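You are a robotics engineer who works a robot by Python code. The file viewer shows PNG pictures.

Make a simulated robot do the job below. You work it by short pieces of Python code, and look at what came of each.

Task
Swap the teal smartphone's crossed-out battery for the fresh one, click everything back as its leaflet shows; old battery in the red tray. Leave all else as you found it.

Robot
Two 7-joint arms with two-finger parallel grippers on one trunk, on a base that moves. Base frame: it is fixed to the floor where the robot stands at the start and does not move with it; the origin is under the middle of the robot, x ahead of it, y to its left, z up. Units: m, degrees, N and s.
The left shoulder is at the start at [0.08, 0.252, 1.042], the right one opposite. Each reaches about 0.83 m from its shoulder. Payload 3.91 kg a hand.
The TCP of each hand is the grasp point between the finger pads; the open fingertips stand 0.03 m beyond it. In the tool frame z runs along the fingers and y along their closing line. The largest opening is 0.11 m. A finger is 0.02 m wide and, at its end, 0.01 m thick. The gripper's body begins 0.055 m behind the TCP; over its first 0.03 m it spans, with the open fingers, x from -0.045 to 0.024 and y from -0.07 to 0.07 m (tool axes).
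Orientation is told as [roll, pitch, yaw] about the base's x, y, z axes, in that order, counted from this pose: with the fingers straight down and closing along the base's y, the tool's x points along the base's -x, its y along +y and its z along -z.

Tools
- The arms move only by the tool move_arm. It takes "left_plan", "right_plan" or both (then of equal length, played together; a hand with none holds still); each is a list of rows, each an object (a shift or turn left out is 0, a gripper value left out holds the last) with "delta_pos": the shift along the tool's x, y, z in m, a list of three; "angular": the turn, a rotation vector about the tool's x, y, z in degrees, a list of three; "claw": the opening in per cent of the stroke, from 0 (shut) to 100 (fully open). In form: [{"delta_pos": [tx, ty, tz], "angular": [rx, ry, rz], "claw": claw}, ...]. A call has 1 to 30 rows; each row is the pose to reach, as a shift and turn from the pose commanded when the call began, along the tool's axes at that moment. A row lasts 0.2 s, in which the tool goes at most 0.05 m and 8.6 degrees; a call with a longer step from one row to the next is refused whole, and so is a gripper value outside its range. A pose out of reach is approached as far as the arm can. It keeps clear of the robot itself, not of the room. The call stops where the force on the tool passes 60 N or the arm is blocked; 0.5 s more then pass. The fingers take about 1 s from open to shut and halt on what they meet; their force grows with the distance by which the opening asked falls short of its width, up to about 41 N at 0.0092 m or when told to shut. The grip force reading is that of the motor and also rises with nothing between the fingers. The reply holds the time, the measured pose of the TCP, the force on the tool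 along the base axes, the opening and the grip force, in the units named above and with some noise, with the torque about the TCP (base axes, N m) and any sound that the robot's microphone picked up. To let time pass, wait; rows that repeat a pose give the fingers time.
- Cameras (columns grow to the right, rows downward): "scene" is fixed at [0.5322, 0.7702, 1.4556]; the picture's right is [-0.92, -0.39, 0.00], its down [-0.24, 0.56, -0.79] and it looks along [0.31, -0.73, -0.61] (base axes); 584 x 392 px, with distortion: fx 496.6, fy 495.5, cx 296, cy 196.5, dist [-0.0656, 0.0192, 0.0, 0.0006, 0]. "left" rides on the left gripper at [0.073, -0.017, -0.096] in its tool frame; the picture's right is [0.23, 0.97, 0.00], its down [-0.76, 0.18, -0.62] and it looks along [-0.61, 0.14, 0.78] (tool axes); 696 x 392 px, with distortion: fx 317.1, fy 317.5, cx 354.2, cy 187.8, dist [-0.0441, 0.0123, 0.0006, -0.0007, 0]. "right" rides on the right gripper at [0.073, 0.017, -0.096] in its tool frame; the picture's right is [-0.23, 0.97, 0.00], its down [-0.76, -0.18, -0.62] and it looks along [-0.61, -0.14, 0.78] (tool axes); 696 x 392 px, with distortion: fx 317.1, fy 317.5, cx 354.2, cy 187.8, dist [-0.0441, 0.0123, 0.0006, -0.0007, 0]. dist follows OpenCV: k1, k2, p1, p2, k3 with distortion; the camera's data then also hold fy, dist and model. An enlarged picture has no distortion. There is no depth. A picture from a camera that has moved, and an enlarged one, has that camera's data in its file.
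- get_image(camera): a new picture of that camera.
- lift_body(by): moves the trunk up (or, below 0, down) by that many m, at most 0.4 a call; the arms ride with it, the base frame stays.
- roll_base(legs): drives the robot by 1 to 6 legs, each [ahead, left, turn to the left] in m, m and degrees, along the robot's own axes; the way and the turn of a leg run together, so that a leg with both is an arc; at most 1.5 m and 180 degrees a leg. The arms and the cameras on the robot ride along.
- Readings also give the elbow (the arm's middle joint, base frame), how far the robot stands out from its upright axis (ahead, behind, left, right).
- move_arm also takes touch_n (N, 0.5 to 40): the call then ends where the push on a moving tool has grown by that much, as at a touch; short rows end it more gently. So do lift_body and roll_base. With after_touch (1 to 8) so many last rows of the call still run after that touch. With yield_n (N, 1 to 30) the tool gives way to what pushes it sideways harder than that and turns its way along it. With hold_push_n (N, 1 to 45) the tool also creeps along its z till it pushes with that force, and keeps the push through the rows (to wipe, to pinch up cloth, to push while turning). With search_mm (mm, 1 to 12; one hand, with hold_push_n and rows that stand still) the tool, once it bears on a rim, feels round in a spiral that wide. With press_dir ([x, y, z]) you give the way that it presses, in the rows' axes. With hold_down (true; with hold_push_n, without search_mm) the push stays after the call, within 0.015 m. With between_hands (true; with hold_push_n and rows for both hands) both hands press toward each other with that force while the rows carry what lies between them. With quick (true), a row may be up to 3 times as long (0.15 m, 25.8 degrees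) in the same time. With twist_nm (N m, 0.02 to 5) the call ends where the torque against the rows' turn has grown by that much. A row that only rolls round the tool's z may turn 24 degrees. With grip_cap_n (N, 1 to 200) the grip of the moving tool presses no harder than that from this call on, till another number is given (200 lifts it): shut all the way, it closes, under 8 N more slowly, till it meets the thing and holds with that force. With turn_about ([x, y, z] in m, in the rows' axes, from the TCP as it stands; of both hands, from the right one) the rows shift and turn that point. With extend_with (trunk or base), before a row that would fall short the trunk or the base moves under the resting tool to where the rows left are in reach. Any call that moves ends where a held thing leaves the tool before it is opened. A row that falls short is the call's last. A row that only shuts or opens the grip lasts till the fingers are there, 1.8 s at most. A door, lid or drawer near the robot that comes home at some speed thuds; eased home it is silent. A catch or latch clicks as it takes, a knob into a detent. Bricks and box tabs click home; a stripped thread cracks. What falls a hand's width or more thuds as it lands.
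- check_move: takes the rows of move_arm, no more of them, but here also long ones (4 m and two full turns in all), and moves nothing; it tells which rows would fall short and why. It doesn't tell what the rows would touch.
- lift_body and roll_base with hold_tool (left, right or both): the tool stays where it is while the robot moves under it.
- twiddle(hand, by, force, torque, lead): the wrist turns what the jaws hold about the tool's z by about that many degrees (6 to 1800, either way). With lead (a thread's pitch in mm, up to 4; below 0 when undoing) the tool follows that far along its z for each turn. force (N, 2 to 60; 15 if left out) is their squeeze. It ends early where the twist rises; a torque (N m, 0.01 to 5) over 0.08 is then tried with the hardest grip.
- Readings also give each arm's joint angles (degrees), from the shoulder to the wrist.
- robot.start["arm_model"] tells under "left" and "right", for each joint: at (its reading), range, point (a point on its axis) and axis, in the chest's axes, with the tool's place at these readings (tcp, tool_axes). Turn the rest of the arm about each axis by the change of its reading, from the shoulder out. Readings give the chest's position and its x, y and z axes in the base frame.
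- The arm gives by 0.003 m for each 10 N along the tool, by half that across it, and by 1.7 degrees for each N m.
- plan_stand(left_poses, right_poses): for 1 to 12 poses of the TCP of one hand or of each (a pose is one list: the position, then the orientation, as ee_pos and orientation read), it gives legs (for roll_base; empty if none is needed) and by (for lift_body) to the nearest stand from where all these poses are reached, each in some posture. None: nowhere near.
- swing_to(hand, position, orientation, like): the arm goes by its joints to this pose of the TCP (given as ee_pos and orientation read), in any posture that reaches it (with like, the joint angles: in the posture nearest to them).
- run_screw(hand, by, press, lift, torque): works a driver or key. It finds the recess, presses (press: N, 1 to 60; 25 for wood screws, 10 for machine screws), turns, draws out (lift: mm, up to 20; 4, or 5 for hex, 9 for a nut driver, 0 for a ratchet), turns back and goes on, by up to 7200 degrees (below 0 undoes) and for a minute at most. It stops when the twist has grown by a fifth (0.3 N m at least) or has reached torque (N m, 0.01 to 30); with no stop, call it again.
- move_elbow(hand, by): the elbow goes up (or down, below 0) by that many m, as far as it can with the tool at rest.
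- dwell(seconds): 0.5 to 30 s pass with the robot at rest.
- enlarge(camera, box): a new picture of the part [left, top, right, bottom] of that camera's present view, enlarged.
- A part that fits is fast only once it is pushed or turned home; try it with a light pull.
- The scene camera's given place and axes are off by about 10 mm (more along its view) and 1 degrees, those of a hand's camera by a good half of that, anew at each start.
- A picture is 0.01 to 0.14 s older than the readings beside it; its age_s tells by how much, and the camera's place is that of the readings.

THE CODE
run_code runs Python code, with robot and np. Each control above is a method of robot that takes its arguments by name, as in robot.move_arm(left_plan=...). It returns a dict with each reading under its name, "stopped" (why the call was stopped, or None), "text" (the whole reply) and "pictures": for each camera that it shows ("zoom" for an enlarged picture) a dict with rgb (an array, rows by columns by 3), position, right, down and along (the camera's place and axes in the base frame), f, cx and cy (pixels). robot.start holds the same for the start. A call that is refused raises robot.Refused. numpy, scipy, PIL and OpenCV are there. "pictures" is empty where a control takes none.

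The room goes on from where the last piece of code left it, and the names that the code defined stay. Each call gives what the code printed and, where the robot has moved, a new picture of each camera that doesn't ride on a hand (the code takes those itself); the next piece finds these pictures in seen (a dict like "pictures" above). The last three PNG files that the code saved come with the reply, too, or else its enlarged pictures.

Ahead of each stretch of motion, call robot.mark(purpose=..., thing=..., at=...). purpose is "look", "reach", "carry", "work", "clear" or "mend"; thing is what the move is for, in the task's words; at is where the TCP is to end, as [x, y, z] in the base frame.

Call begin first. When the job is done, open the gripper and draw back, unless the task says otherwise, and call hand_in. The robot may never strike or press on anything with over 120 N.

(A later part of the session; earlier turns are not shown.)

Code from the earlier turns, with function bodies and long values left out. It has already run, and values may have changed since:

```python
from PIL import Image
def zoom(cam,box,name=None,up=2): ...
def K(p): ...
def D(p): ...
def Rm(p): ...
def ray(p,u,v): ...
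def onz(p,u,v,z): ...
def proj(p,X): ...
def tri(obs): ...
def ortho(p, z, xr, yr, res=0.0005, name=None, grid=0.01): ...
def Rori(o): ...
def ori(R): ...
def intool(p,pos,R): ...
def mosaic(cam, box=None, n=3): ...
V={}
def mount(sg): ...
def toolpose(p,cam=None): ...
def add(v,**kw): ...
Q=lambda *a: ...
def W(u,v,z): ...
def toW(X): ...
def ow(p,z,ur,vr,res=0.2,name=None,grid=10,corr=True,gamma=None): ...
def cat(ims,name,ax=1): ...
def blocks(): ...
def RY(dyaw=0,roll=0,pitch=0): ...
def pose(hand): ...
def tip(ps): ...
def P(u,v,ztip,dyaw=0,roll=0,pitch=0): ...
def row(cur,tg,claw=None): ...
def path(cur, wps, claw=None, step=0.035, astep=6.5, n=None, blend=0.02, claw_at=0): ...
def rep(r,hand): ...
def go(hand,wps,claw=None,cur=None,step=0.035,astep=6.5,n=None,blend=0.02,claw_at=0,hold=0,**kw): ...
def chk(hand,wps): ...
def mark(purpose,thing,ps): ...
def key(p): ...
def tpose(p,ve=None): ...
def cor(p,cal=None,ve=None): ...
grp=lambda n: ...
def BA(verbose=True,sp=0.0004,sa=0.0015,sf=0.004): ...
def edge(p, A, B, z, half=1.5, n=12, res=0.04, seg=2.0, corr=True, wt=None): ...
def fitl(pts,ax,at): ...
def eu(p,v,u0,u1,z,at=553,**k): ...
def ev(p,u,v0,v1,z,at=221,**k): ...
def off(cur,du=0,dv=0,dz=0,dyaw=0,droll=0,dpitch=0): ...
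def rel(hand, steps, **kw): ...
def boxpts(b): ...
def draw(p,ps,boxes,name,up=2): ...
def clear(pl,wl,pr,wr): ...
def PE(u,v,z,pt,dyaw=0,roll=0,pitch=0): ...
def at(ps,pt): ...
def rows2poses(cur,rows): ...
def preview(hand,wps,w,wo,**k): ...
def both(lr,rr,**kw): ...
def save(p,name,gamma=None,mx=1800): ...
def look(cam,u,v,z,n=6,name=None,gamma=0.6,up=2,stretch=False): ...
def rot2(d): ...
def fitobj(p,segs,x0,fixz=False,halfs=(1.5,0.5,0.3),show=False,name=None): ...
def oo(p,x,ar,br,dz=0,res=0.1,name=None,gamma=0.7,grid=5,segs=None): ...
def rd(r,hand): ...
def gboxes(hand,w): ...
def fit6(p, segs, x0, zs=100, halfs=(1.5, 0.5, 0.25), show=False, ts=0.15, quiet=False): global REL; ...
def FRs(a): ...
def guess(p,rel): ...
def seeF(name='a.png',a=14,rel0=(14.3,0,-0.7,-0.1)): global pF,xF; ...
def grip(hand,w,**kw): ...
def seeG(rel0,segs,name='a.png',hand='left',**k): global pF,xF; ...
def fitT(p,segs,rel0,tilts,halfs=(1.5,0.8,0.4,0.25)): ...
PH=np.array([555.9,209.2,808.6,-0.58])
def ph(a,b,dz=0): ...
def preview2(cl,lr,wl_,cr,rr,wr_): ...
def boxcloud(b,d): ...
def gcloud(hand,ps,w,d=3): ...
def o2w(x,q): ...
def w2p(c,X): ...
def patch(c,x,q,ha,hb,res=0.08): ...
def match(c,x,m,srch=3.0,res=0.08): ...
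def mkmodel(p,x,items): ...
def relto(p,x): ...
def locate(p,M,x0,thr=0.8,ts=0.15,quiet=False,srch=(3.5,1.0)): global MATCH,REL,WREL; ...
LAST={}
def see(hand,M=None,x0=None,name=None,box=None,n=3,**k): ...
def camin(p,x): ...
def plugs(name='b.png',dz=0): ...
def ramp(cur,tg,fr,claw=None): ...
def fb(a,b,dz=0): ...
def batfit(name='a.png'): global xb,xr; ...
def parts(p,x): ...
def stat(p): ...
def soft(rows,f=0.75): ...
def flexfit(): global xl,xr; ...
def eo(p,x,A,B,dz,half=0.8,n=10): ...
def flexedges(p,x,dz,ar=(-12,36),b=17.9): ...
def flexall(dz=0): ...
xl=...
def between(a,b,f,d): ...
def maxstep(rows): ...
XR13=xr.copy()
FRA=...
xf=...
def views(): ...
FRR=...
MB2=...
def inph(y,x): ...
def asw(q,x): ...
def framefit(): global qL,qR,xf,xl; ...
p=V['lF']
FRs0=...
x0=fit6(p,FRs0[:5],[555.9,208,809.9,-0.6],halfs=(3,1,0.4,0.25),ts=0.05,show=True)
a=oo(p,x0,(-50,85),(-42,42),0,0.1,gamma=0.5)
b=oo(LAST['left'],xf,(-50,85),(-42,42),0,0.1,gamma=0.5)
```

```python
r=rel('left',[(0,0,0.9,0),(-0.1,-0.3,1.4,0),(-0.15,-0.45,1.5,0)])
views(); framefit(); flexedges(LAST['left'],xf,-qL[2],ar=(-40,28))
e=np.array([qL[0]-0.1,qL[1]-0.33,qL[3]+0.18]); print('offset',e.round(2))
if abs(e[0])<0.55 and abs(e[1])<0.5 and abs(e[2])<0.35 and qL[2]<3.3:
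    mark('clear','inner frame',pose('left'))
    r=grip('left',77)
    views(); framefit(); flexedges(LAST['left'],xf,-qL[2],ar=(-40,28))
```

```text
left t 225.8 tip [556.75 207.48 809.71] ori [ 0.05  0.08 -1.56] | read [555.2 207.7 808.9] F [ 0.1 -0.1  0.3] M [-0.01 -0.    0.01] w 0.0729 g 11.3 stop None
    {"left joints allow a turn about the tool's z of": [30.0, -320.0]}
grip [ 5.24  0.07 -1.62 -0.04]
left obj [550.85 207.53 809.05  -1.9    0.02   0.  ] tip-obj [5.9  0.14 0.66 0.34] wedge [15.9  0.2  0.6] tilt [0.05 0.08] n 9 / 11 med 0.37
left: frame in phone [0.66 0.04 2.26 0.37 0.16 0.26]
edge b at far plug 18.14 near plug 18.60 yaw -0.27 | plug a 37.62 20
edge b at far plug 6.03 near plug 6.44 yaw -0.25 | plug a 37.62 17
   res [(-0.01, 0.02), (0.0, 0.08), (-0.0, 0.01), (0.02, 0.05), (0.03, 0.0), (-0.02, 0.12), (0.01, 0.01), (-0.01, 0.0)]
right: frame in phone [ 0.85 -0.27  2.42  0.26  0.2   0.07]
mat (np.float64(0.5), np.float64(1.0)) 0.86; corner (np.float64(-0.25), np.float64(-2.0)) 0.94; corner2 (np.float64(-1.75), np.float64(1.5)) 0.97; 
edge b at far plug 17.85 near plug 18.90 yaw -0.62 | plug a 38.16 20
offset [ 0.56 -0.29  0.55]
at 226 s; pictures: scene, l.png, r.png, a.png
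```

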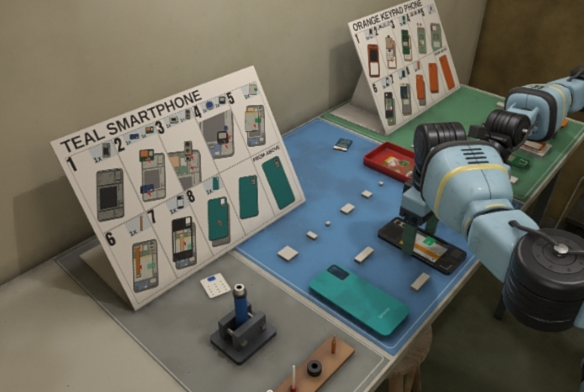

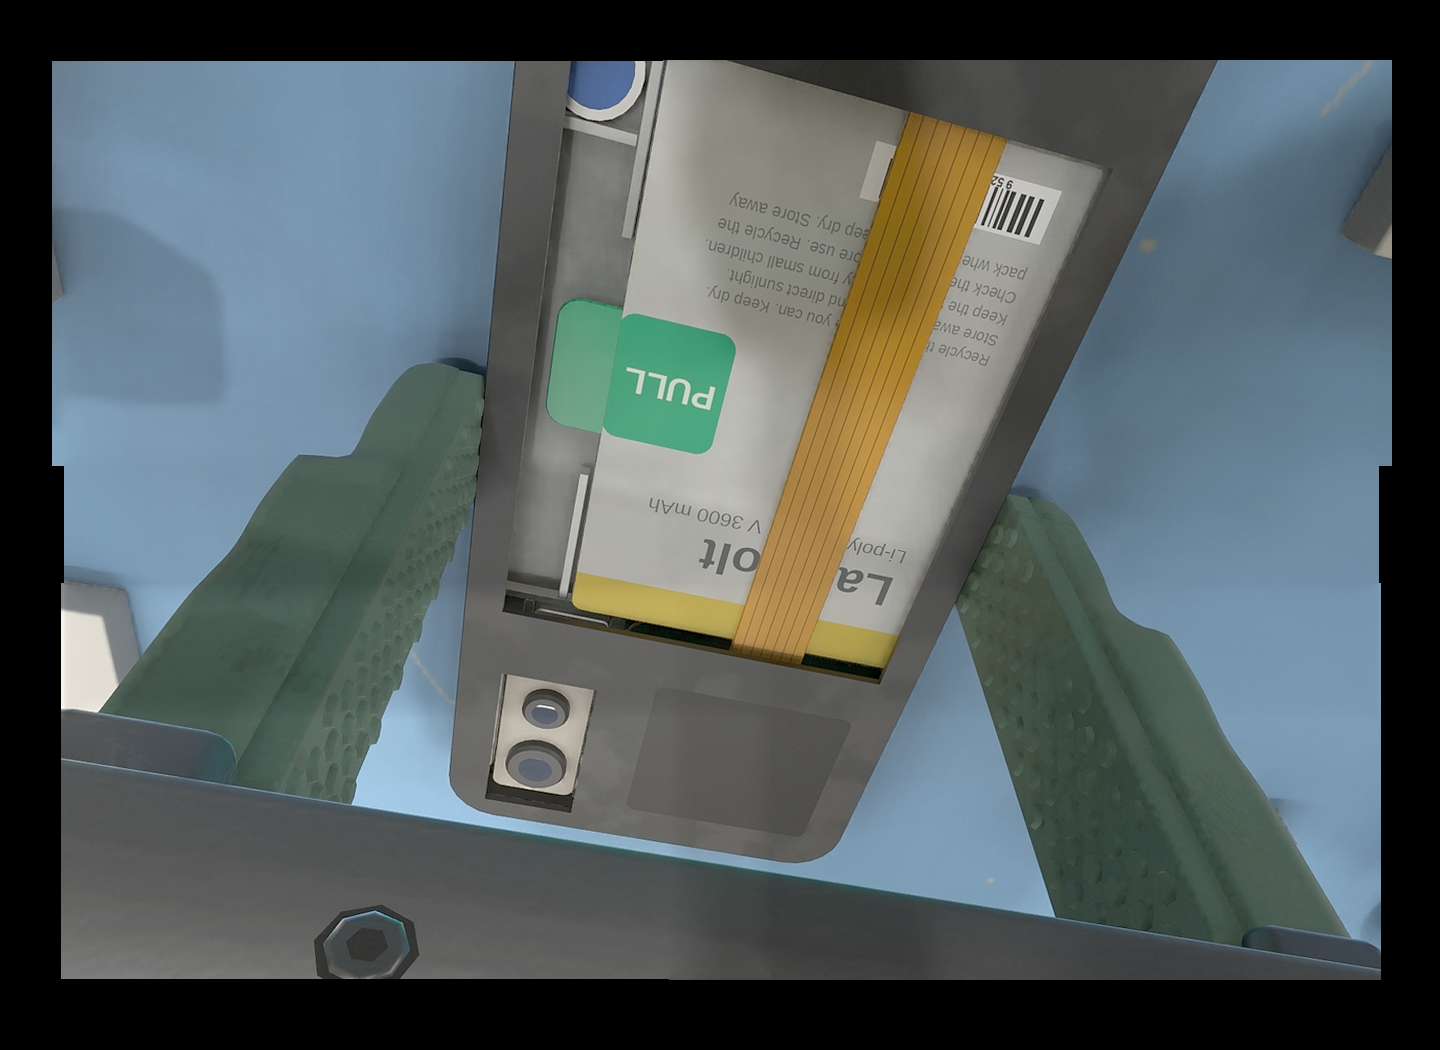

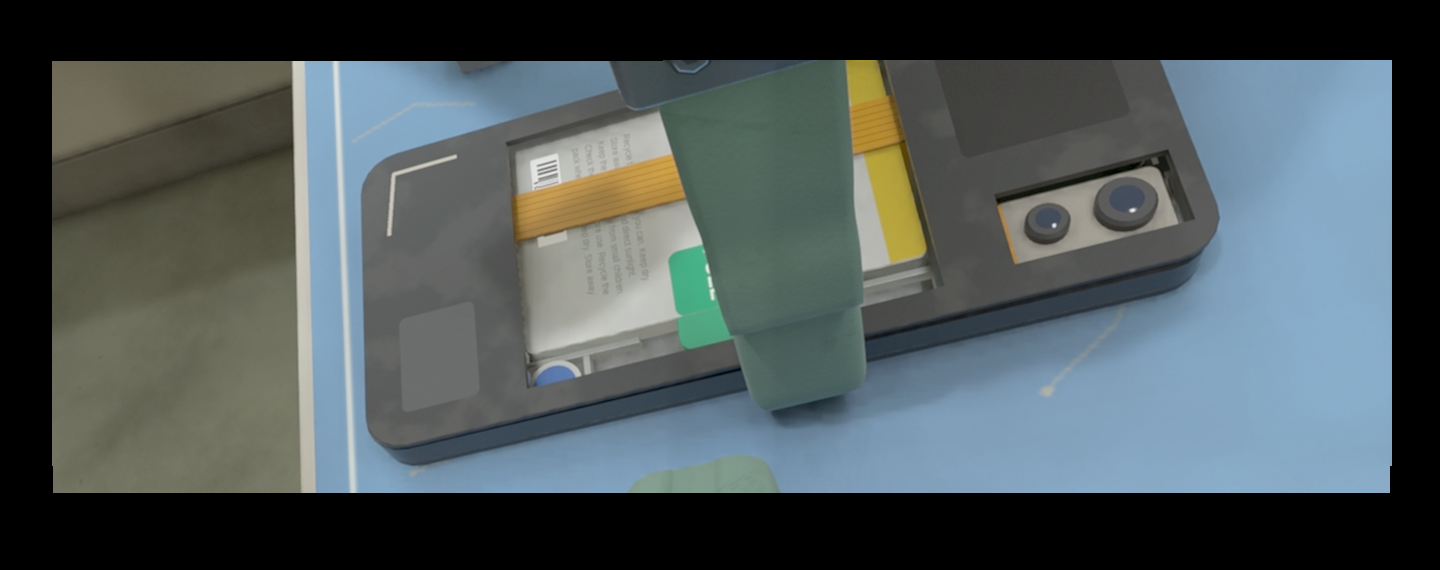

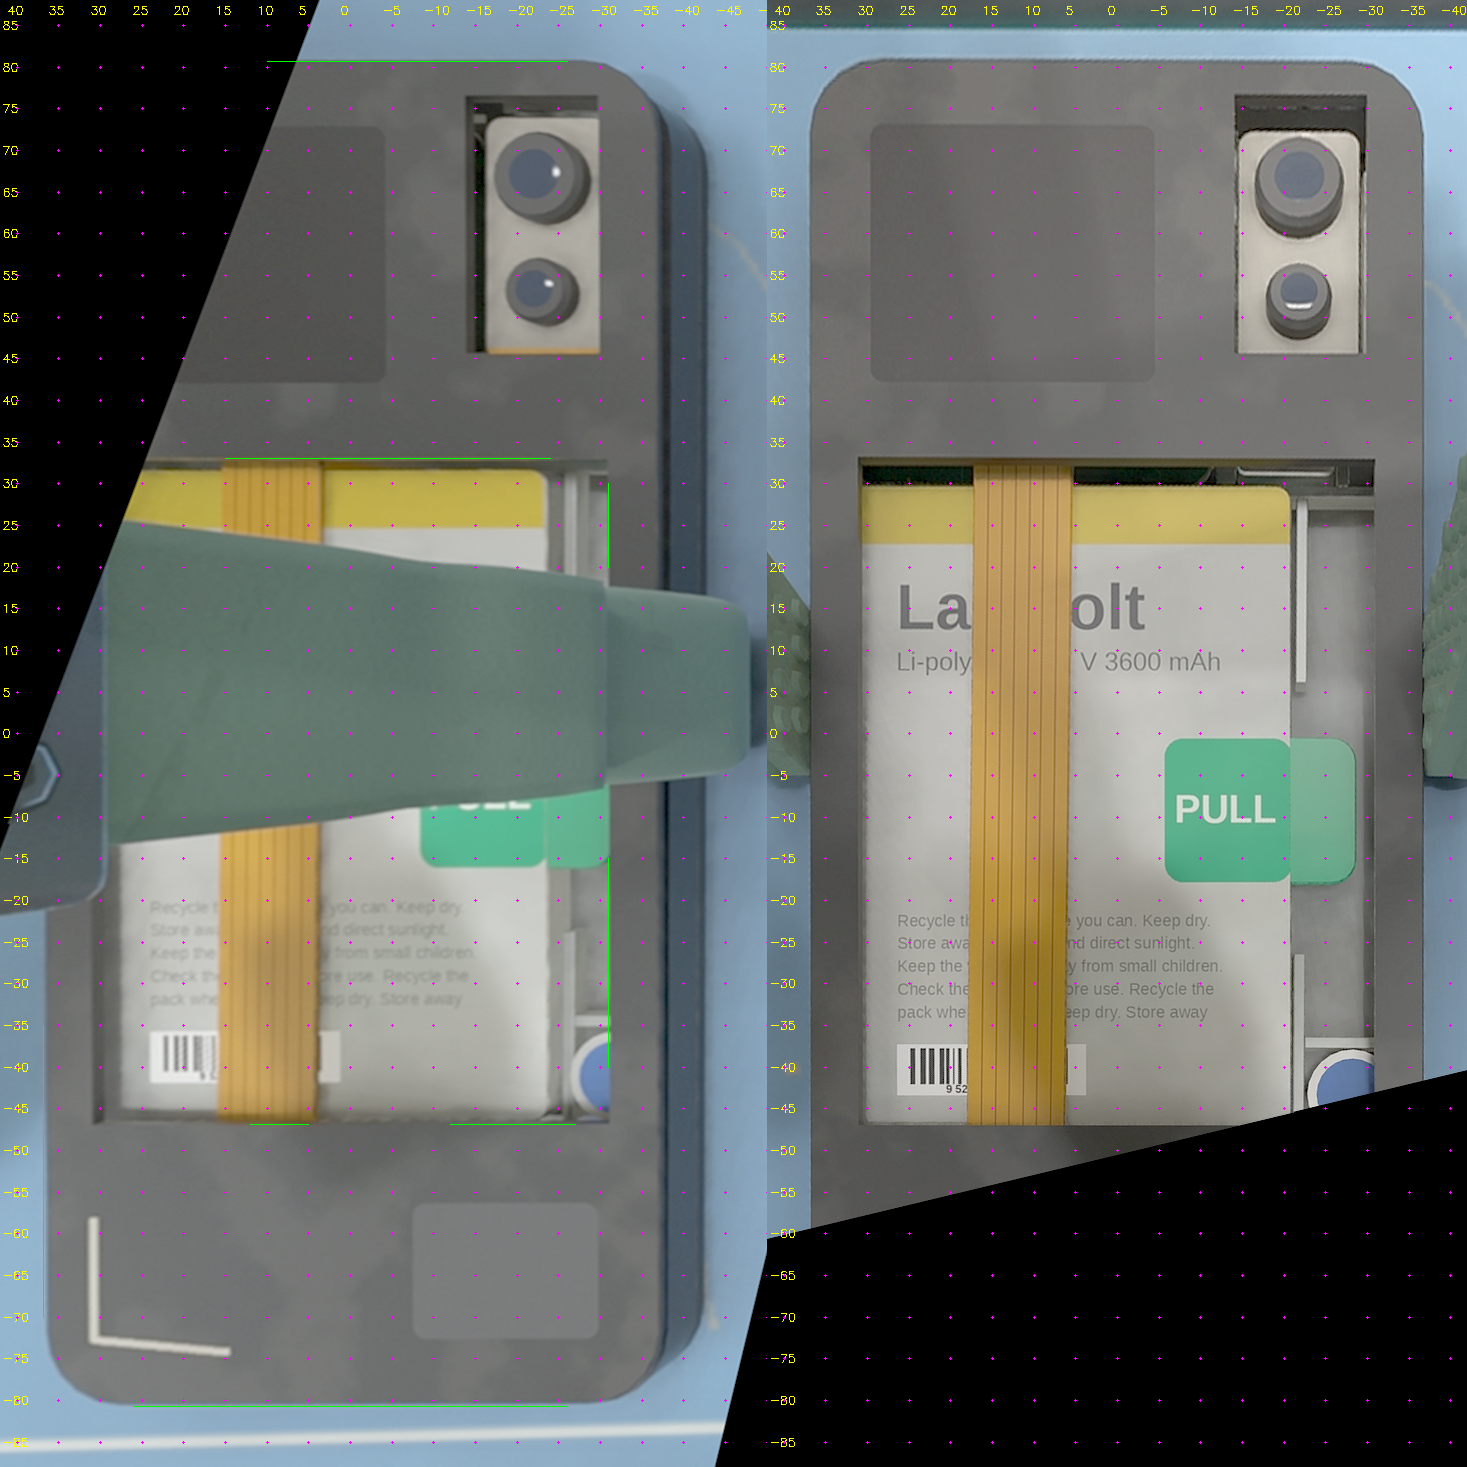

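```python
import inspect
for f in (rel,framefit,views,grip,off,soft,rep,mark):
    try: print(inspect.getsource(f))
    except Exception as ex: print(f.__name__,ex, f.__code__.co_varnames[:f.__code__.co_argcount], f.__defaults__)
views(); framefit()
print(tip(pose('left')))
```

```text
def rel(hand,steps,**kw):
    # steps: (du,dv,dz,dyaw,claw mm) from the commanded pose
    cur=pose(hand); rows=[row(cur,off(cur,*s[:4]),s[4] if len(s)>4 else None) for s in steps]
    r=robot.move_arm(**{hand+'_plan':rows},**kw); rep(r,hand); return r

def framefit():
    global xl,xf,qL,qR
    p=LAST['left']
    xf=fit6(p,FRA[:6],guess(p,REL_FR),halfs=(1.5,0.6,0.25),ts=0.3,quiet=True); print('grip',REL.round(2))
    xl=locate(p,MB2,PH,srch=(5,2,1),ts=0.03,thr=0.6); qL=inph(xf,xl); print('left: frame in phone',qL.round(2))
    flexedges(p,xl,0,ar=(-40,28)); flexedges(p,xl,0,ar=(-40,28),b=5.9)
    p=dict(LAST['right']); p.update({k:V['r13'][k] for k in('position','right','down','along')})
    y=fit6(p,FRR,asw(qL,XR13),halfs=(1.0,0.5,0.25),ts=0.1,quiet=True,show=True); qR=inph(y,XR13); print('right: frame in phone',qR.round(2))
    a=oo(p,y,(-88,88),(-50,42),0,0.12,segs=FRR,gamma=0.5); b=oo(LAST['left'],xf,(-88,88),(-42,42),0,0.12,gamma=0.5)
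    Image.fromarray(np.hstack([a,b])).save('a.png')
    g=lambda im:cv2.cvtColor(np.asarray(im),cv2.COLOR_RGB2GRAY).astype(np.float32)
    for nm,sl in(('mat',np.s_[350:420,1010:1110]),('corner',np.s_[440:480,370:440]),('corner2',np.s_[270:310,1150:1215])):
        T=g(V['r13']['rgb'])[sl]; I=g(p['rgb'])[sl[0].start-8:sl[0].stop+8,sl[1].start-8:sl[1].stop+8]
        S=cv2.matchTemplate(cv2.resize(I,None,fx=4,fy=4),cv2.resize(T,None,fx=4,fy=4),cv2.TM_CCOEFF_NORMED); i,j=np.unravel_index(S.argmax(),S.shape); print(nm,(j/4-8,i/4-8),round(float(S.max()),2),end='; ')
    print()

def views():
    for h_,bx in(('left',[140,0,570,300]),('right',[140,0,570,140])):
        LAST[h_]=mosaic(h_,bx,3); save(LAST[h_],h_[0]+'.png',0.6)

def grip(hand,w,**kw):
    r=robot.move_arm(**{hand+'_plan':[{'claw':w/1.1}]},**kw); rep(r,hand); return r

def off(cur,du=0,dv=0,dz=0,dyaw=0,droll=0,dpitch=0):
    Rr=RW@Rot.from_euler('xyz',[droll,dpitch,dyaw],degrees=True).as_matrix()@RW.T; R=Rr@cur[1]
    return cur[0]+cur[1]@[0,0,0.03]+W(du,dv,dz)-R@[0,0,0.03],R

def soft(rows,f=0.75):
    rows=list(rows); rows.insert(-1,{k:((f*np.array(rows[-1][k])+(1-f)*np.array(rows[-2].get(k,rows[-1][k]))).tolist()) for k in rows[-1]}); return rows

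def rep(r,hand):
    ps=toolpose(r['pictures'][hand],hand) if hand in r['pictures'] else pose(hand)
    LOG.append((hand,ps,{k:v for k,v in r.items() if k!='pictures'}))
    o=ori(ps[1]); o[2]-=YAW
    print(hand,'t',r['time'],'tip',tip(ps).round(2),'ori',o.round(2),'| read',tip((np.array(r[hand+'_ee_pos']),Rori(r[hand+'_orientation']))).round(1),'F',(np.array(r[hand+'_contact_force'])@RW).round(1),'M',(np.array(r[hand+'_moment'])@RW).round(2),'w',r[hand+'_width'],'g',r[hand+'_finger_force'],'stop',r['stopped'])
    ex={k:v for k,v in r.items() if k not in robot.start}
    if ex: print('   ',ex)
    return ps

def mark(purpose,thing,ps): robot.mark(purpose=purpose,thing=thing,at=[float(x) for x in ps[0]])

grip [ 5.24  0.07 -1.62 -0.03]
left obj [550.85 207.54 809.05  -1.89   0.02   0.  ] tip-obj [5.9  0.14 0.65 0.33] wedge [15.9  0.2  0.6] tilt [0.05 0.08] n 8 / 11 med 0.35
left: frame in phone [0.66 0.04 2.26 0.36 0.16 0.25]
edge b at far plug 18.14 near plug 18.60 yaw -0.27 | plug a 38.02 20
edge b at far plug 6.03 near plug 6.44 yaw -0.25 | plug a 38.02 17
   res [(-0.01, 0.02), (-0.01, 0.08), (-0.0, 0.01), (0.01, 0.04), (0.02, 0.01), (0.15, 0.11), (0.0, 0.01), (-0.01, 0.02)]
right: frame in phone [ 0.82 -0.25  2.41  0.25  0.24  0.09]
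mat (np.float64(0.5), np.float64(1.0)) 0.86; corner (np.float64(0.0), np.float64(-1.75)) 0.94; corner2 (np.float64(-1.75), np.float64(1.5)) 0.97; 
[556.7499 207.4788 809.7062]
at 226 s; pictures: l.png, r.png, a.png
```

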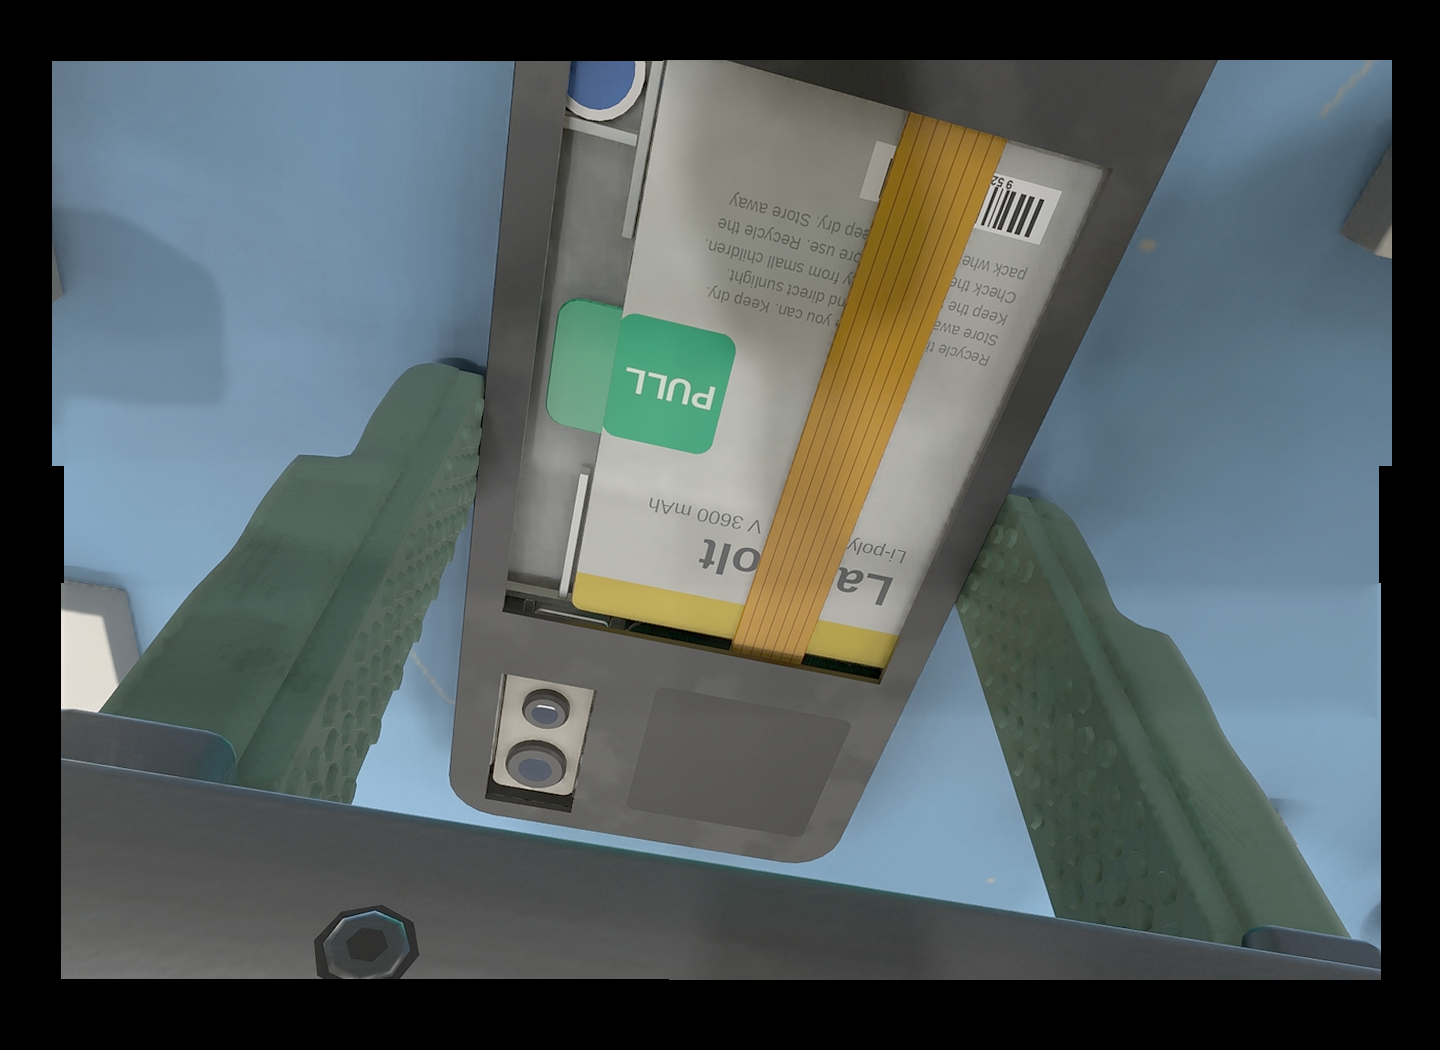

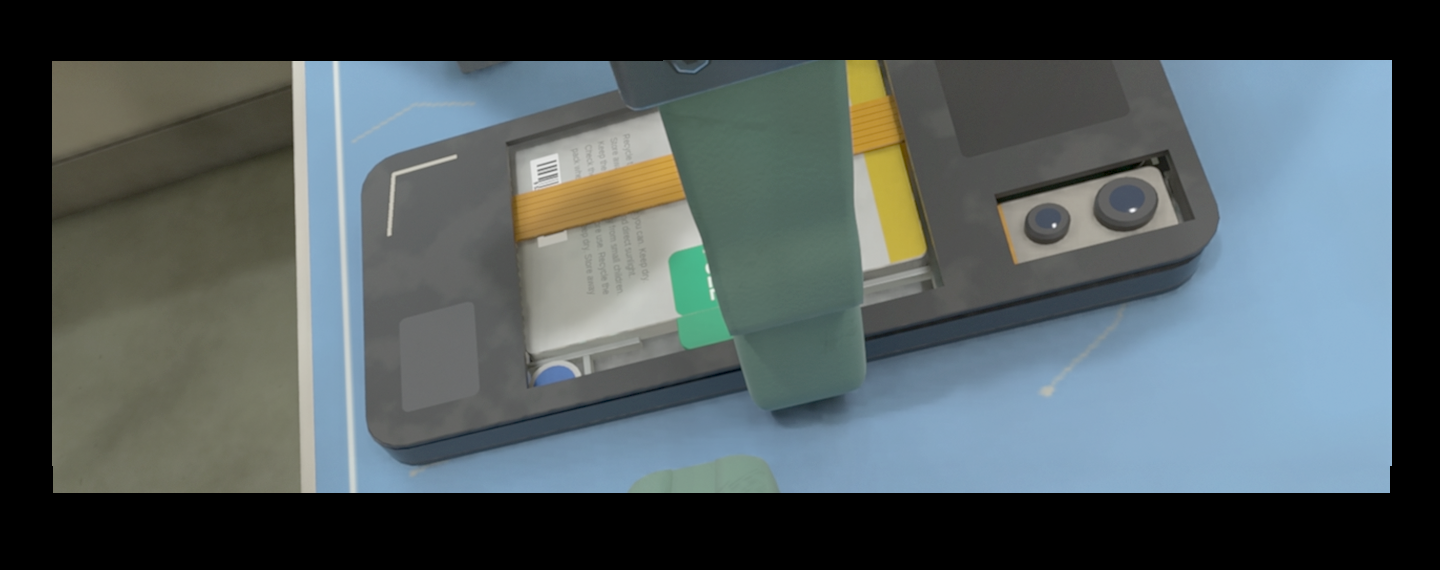

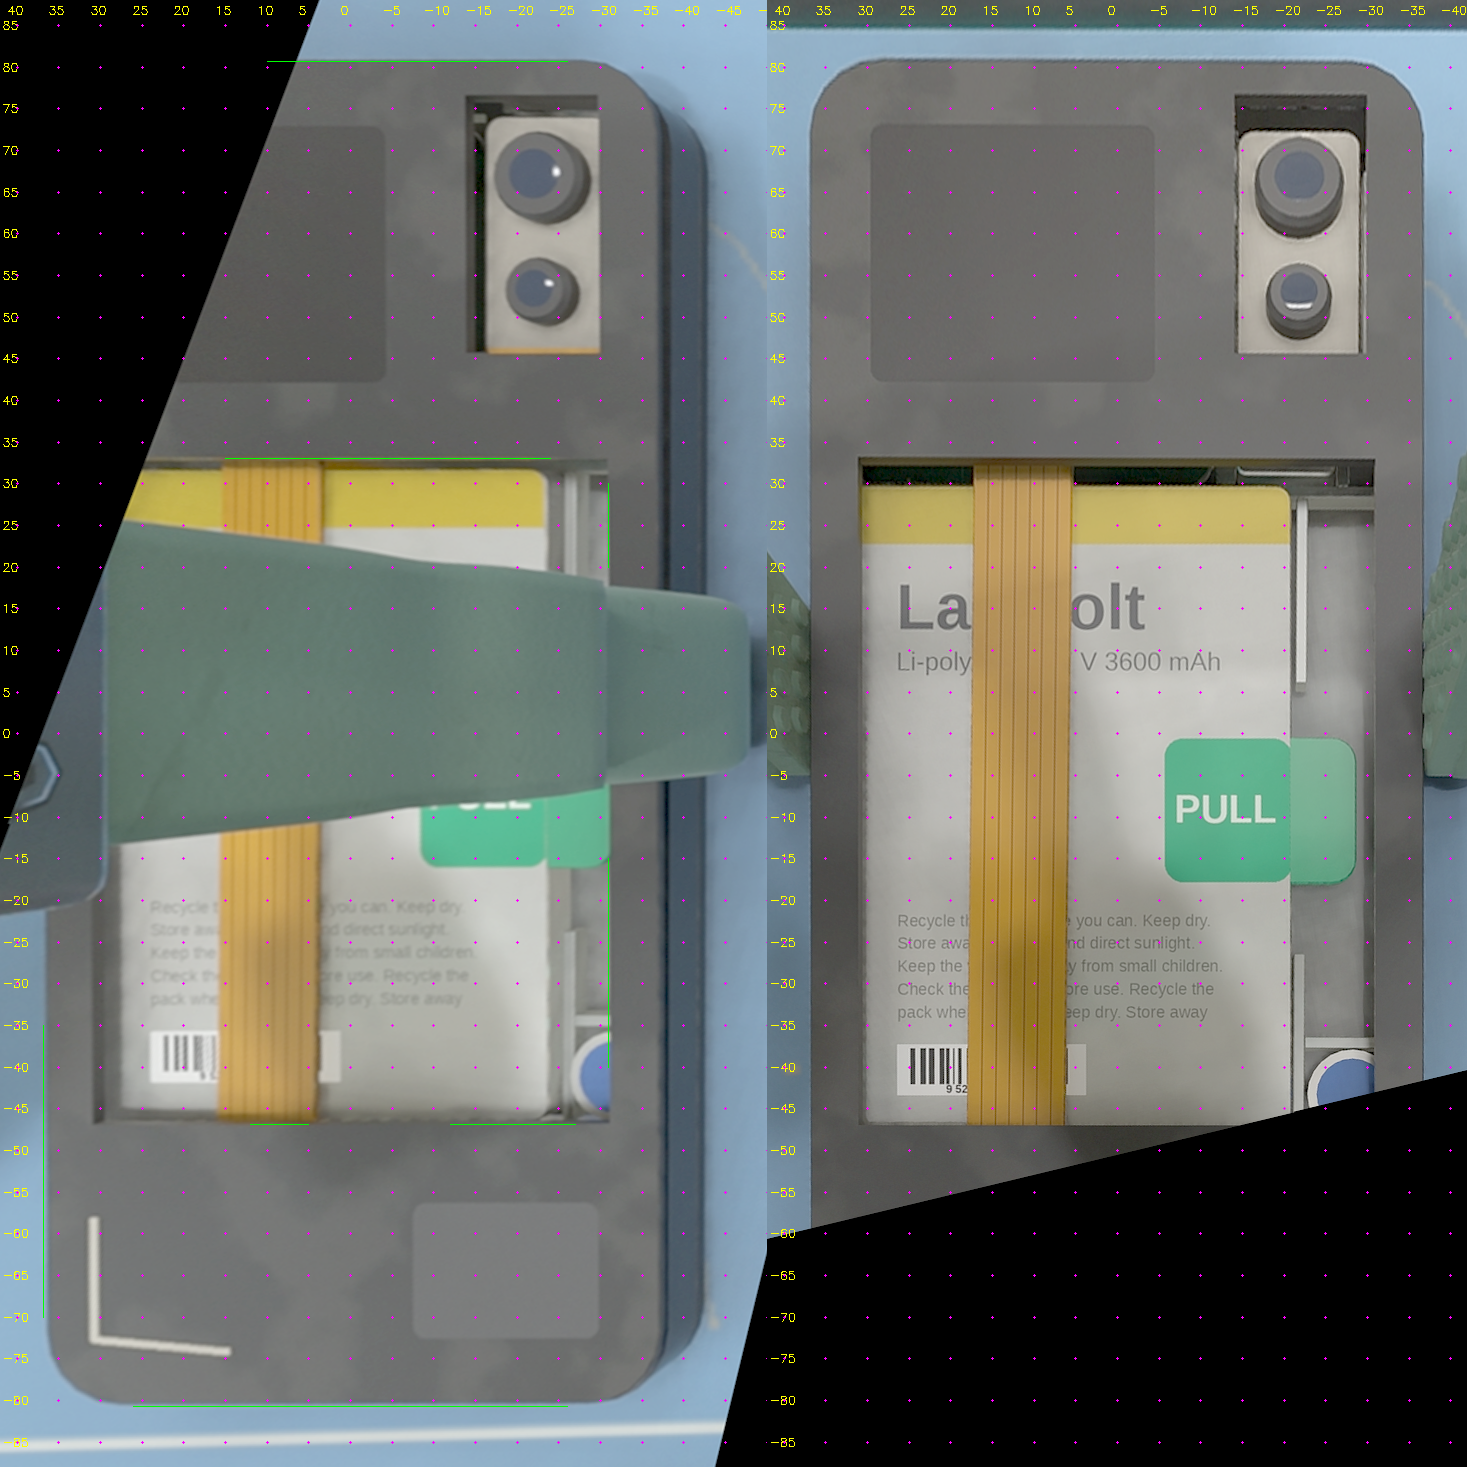

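```python
cur=pose('left')
mark('carry','inner frame',off(cur,-0.55,0.25,0,-0.4))
r=rel('left',[(-0.3,0.14,0,-0.22),(-0.55,0.25,0,-0.4)])
views(); framefit()
print([round(qL[0]-0.1,2),round(qL[1]-0.33,2),round(qL[3]+0.18,2)])
```

```text
left t 226.3 tip [555.92 207.62 809.89] ori [ 0.07  0.03 -2.04] | read [555.1 207.7 809. ] F [-0.4  0.3  0. ] M [-0.   -0.02  0.  ] w 0.0729 g 11.3 stop None
    {"left joints allow a turn about the tool's z of": [30.0, -320.0]}
grip [ 5.24  0.07 -1.62 -0.03]
left obj [550.13 207.69 809.2   -1.85   0.02   0.  ] tip-obj [ 5.79  0.12  0.69 -0.18] wedge [15.8  0.1  0.7] tilt [0.07 0.03] n 9 / 11 med 0.36
left: frame in phone [ 0.55  0.07  2.29 -0.15  0.22  0.28]
edge b at far plug 18.16 near plug 18.59 yaw -0.25 | plug a 37.08 20
edge b at far plug 6.04 near plug 6.44 yaw -0.24 | plug a 37.08 17
   res [(-0.01, 0.02), (-0.01, 0.07), (-0.0, 0.01), (-0.02, 0.04), (0.02, 0.0), (0.16, 0.11), (-0.0, 0.01), (-0.02, 0.04)]
right: frame in phone [ 0.79 -0.2   2.27 -0.25  0.25  0.1 ]
mat (np.float64(0.5), np.float64(1.25)) 0.86; corner (np.float64(1.0), np.float64(-1.0)) 0.92; corner2 (np.float64(-2.25), np.float64(2.5)) 0.96; 
[np.float64(0.45), np.float64(-0.26), np.float64(0.03)]
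at 226 s; pictures: scene, l.png, r.png, a.png
```

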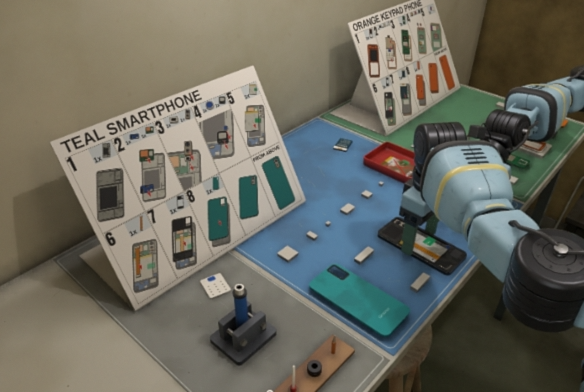

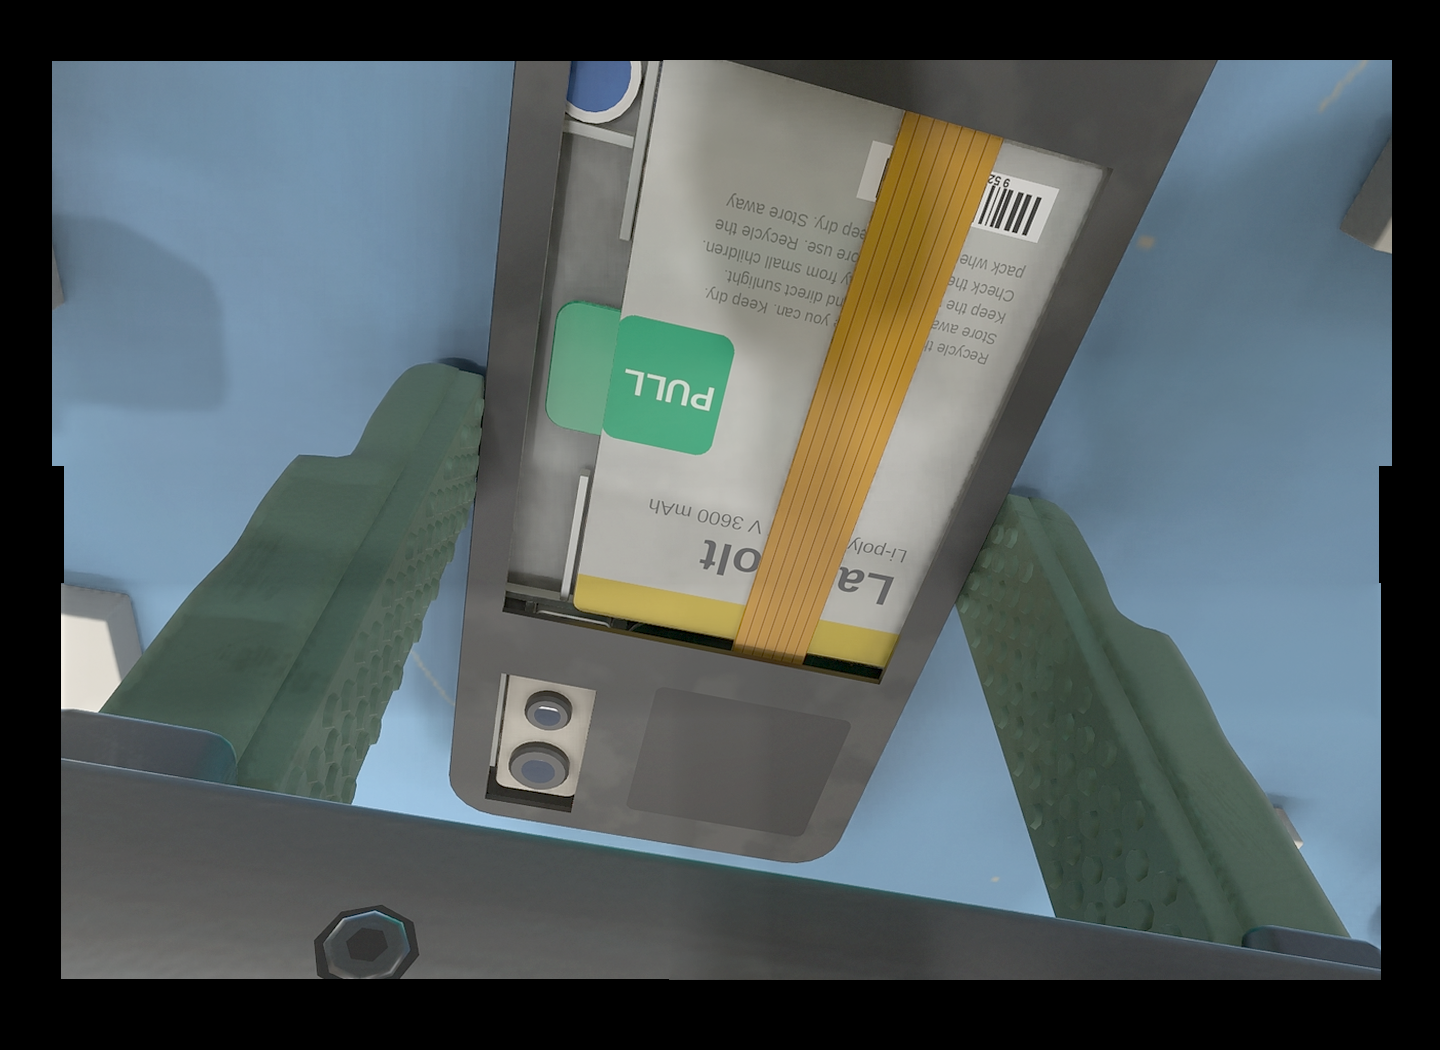

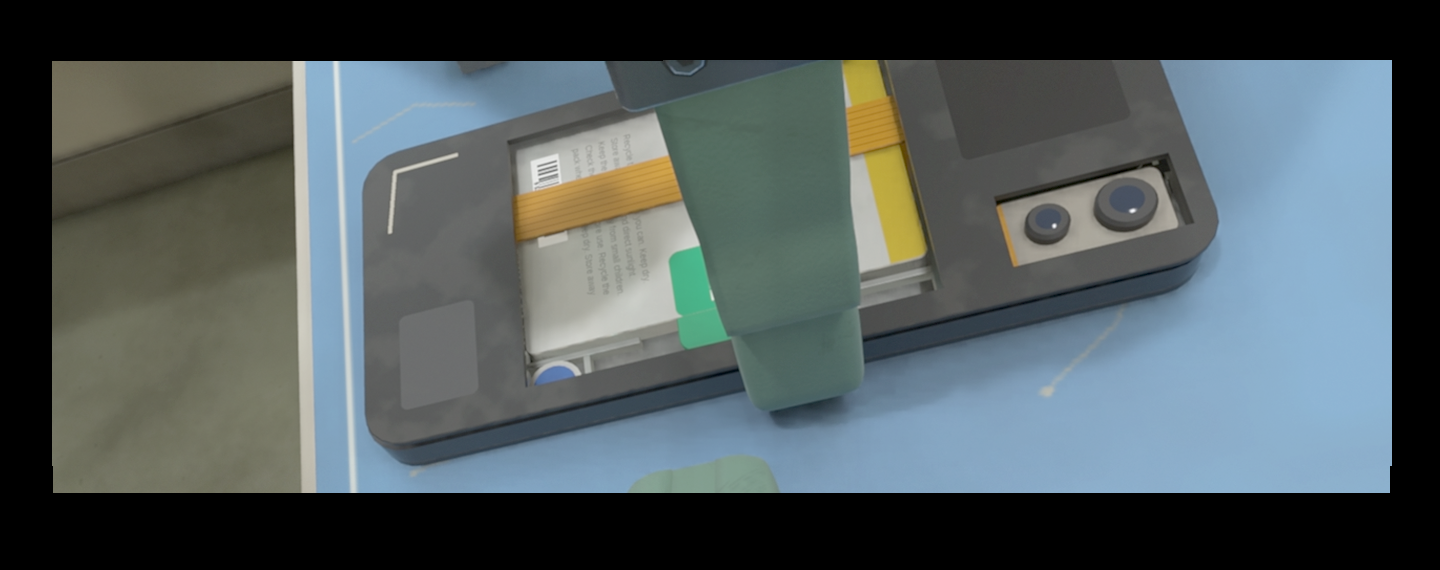

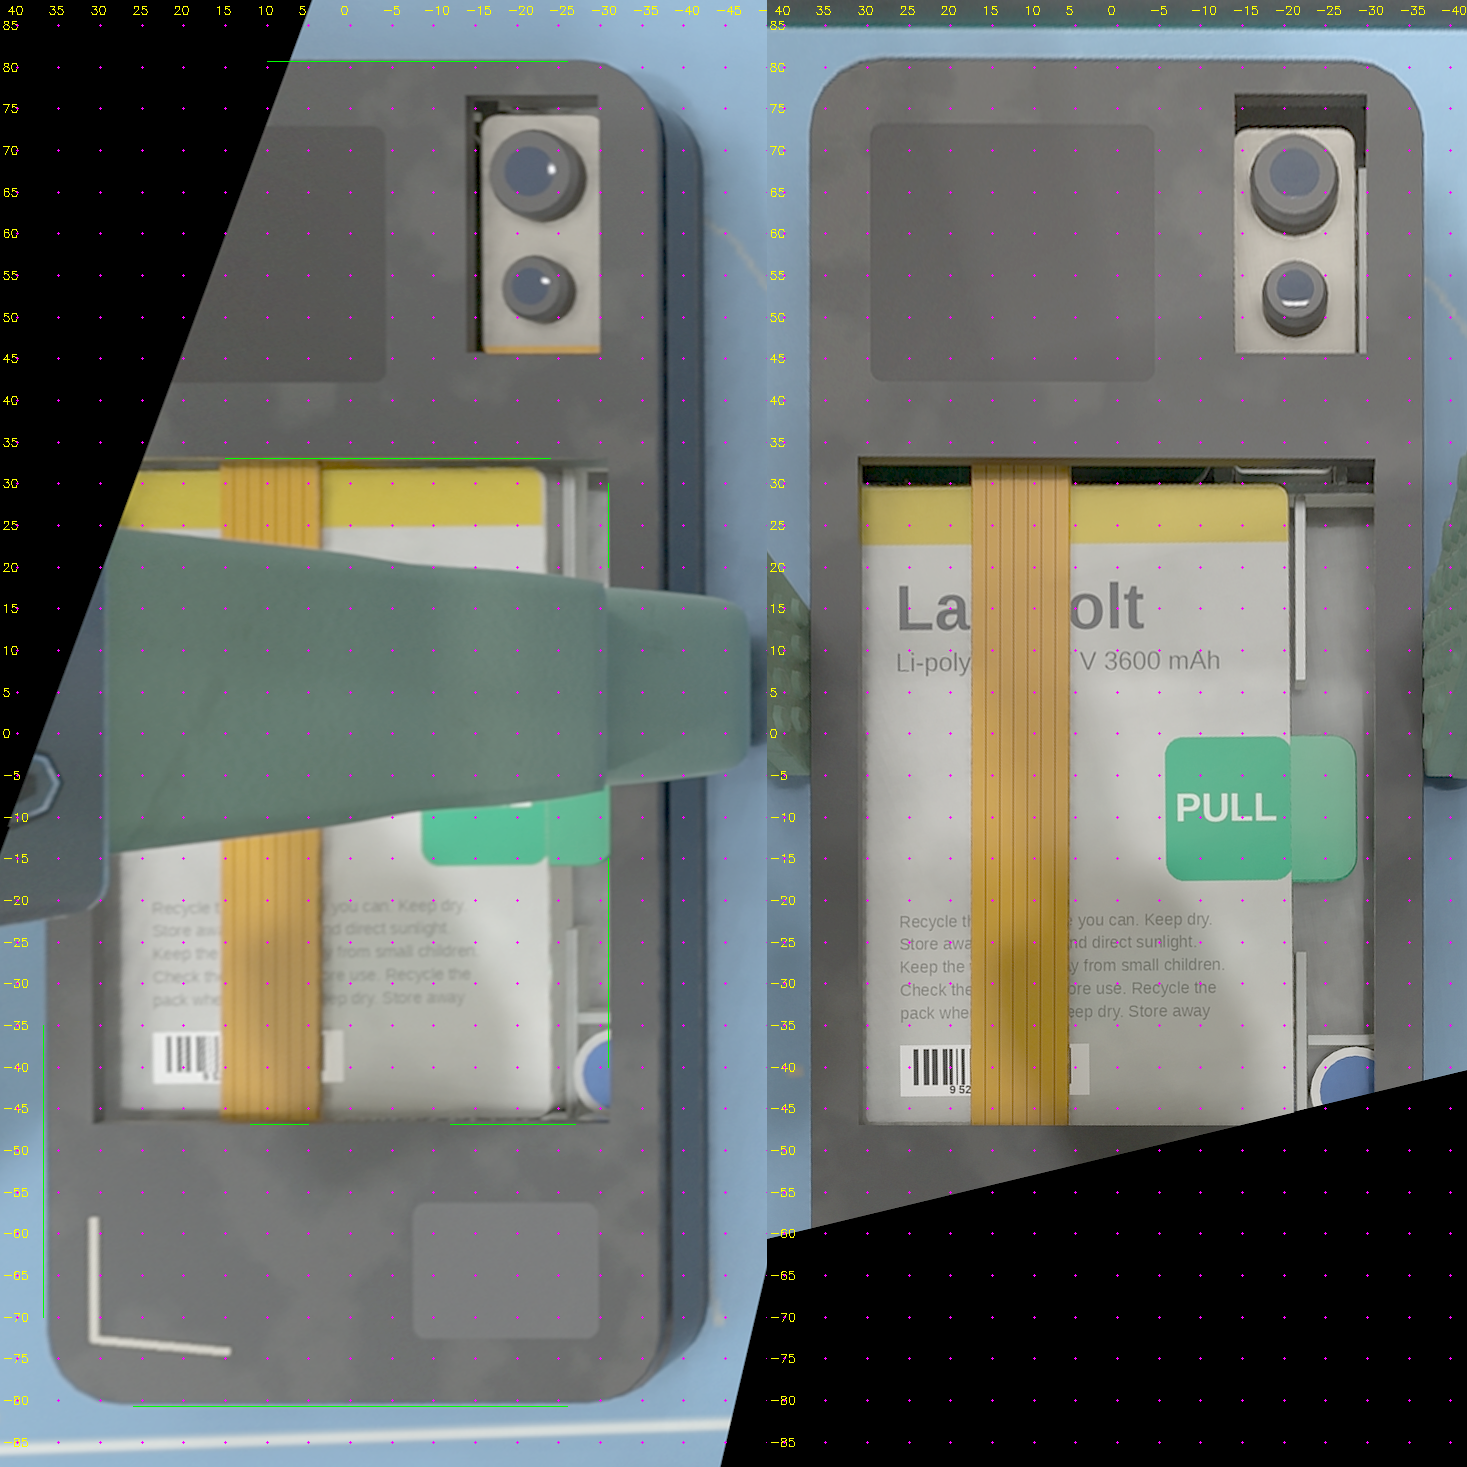

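```python
cur=pose('left')
mark('carry','inner frame',cur)
r=grip('left',77)
views()
def framefit2():
    global xl,xf,qL,qR
    p=LAST['left']
    xl=locate(p,MB2,PH,srch=(5,2,1),ts=0.03,thr=0.6)
    xf=fit6(p,FRA[:6],asw(np.array([0.3,0.1,1.4,0,0,0]),xl),halfs=(2.0,1.0,0.5,0.25),ts=0.3,quiet=True); print('tip-frame',REL.round(2))
    qL=inph(xf,xl); print('left: frame in phone',qL.round(2))
    p=dict(LAST['right']); p.update({k:V['r13'][k] for k in('position','right','down','along')})
    y=fit6(p,FRR,asw(qL,XR13),halfs=(1.0,0.5,0.25),ts=0.1,quiet=True,show=True); qR=inph(y,XR13); print('right: frame in phone',qR.round(2))
framefit2()
```

```text
left t 226.9 tip [556.29 207.3  809.86] ori [ 0.07  0.05 -2.06] | read [555.5 207.3 808.9] F [-1.   0.2  0.6] M [-0.01  0.03 -0.02] w 0.0771 g 0.0 stop None
    {'left_mean force': [-0.05, 0.16, 0.24], 'right_mean force': [-0.1, -0.25, 0.18], "left joints allow a turn about the tool's z of": [30.0, -320.0]}
left obj [550.09 207.75 809.21  -1.85   0.02   0.  ] tip-obj [ 6.22 -0.25  0.65 -0.21] wedge [16.2 -0.3  0.6] tilt [0.07 0.05] n 9 / 11 med 0.43
tip-frame [ 6.73 -0.53 -1.7   0.34]
left: frame in phone [-0.5   0.34  2.33 -0.55  0.19  0.16]
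   res [(-0.0, 0.01), (0.01, 0.06), (-0.0, 0.0), (0.08, 0.09), (0.06, 0.0), (-0.01, 0.03), (0.02, 0.01), (-0.02, 0.02)]
right: frame in phone [-0.34  0.13  2.49 -0.56  0.05 -0.09]
at 227 s; pictures: scene, l.png, r.png
```

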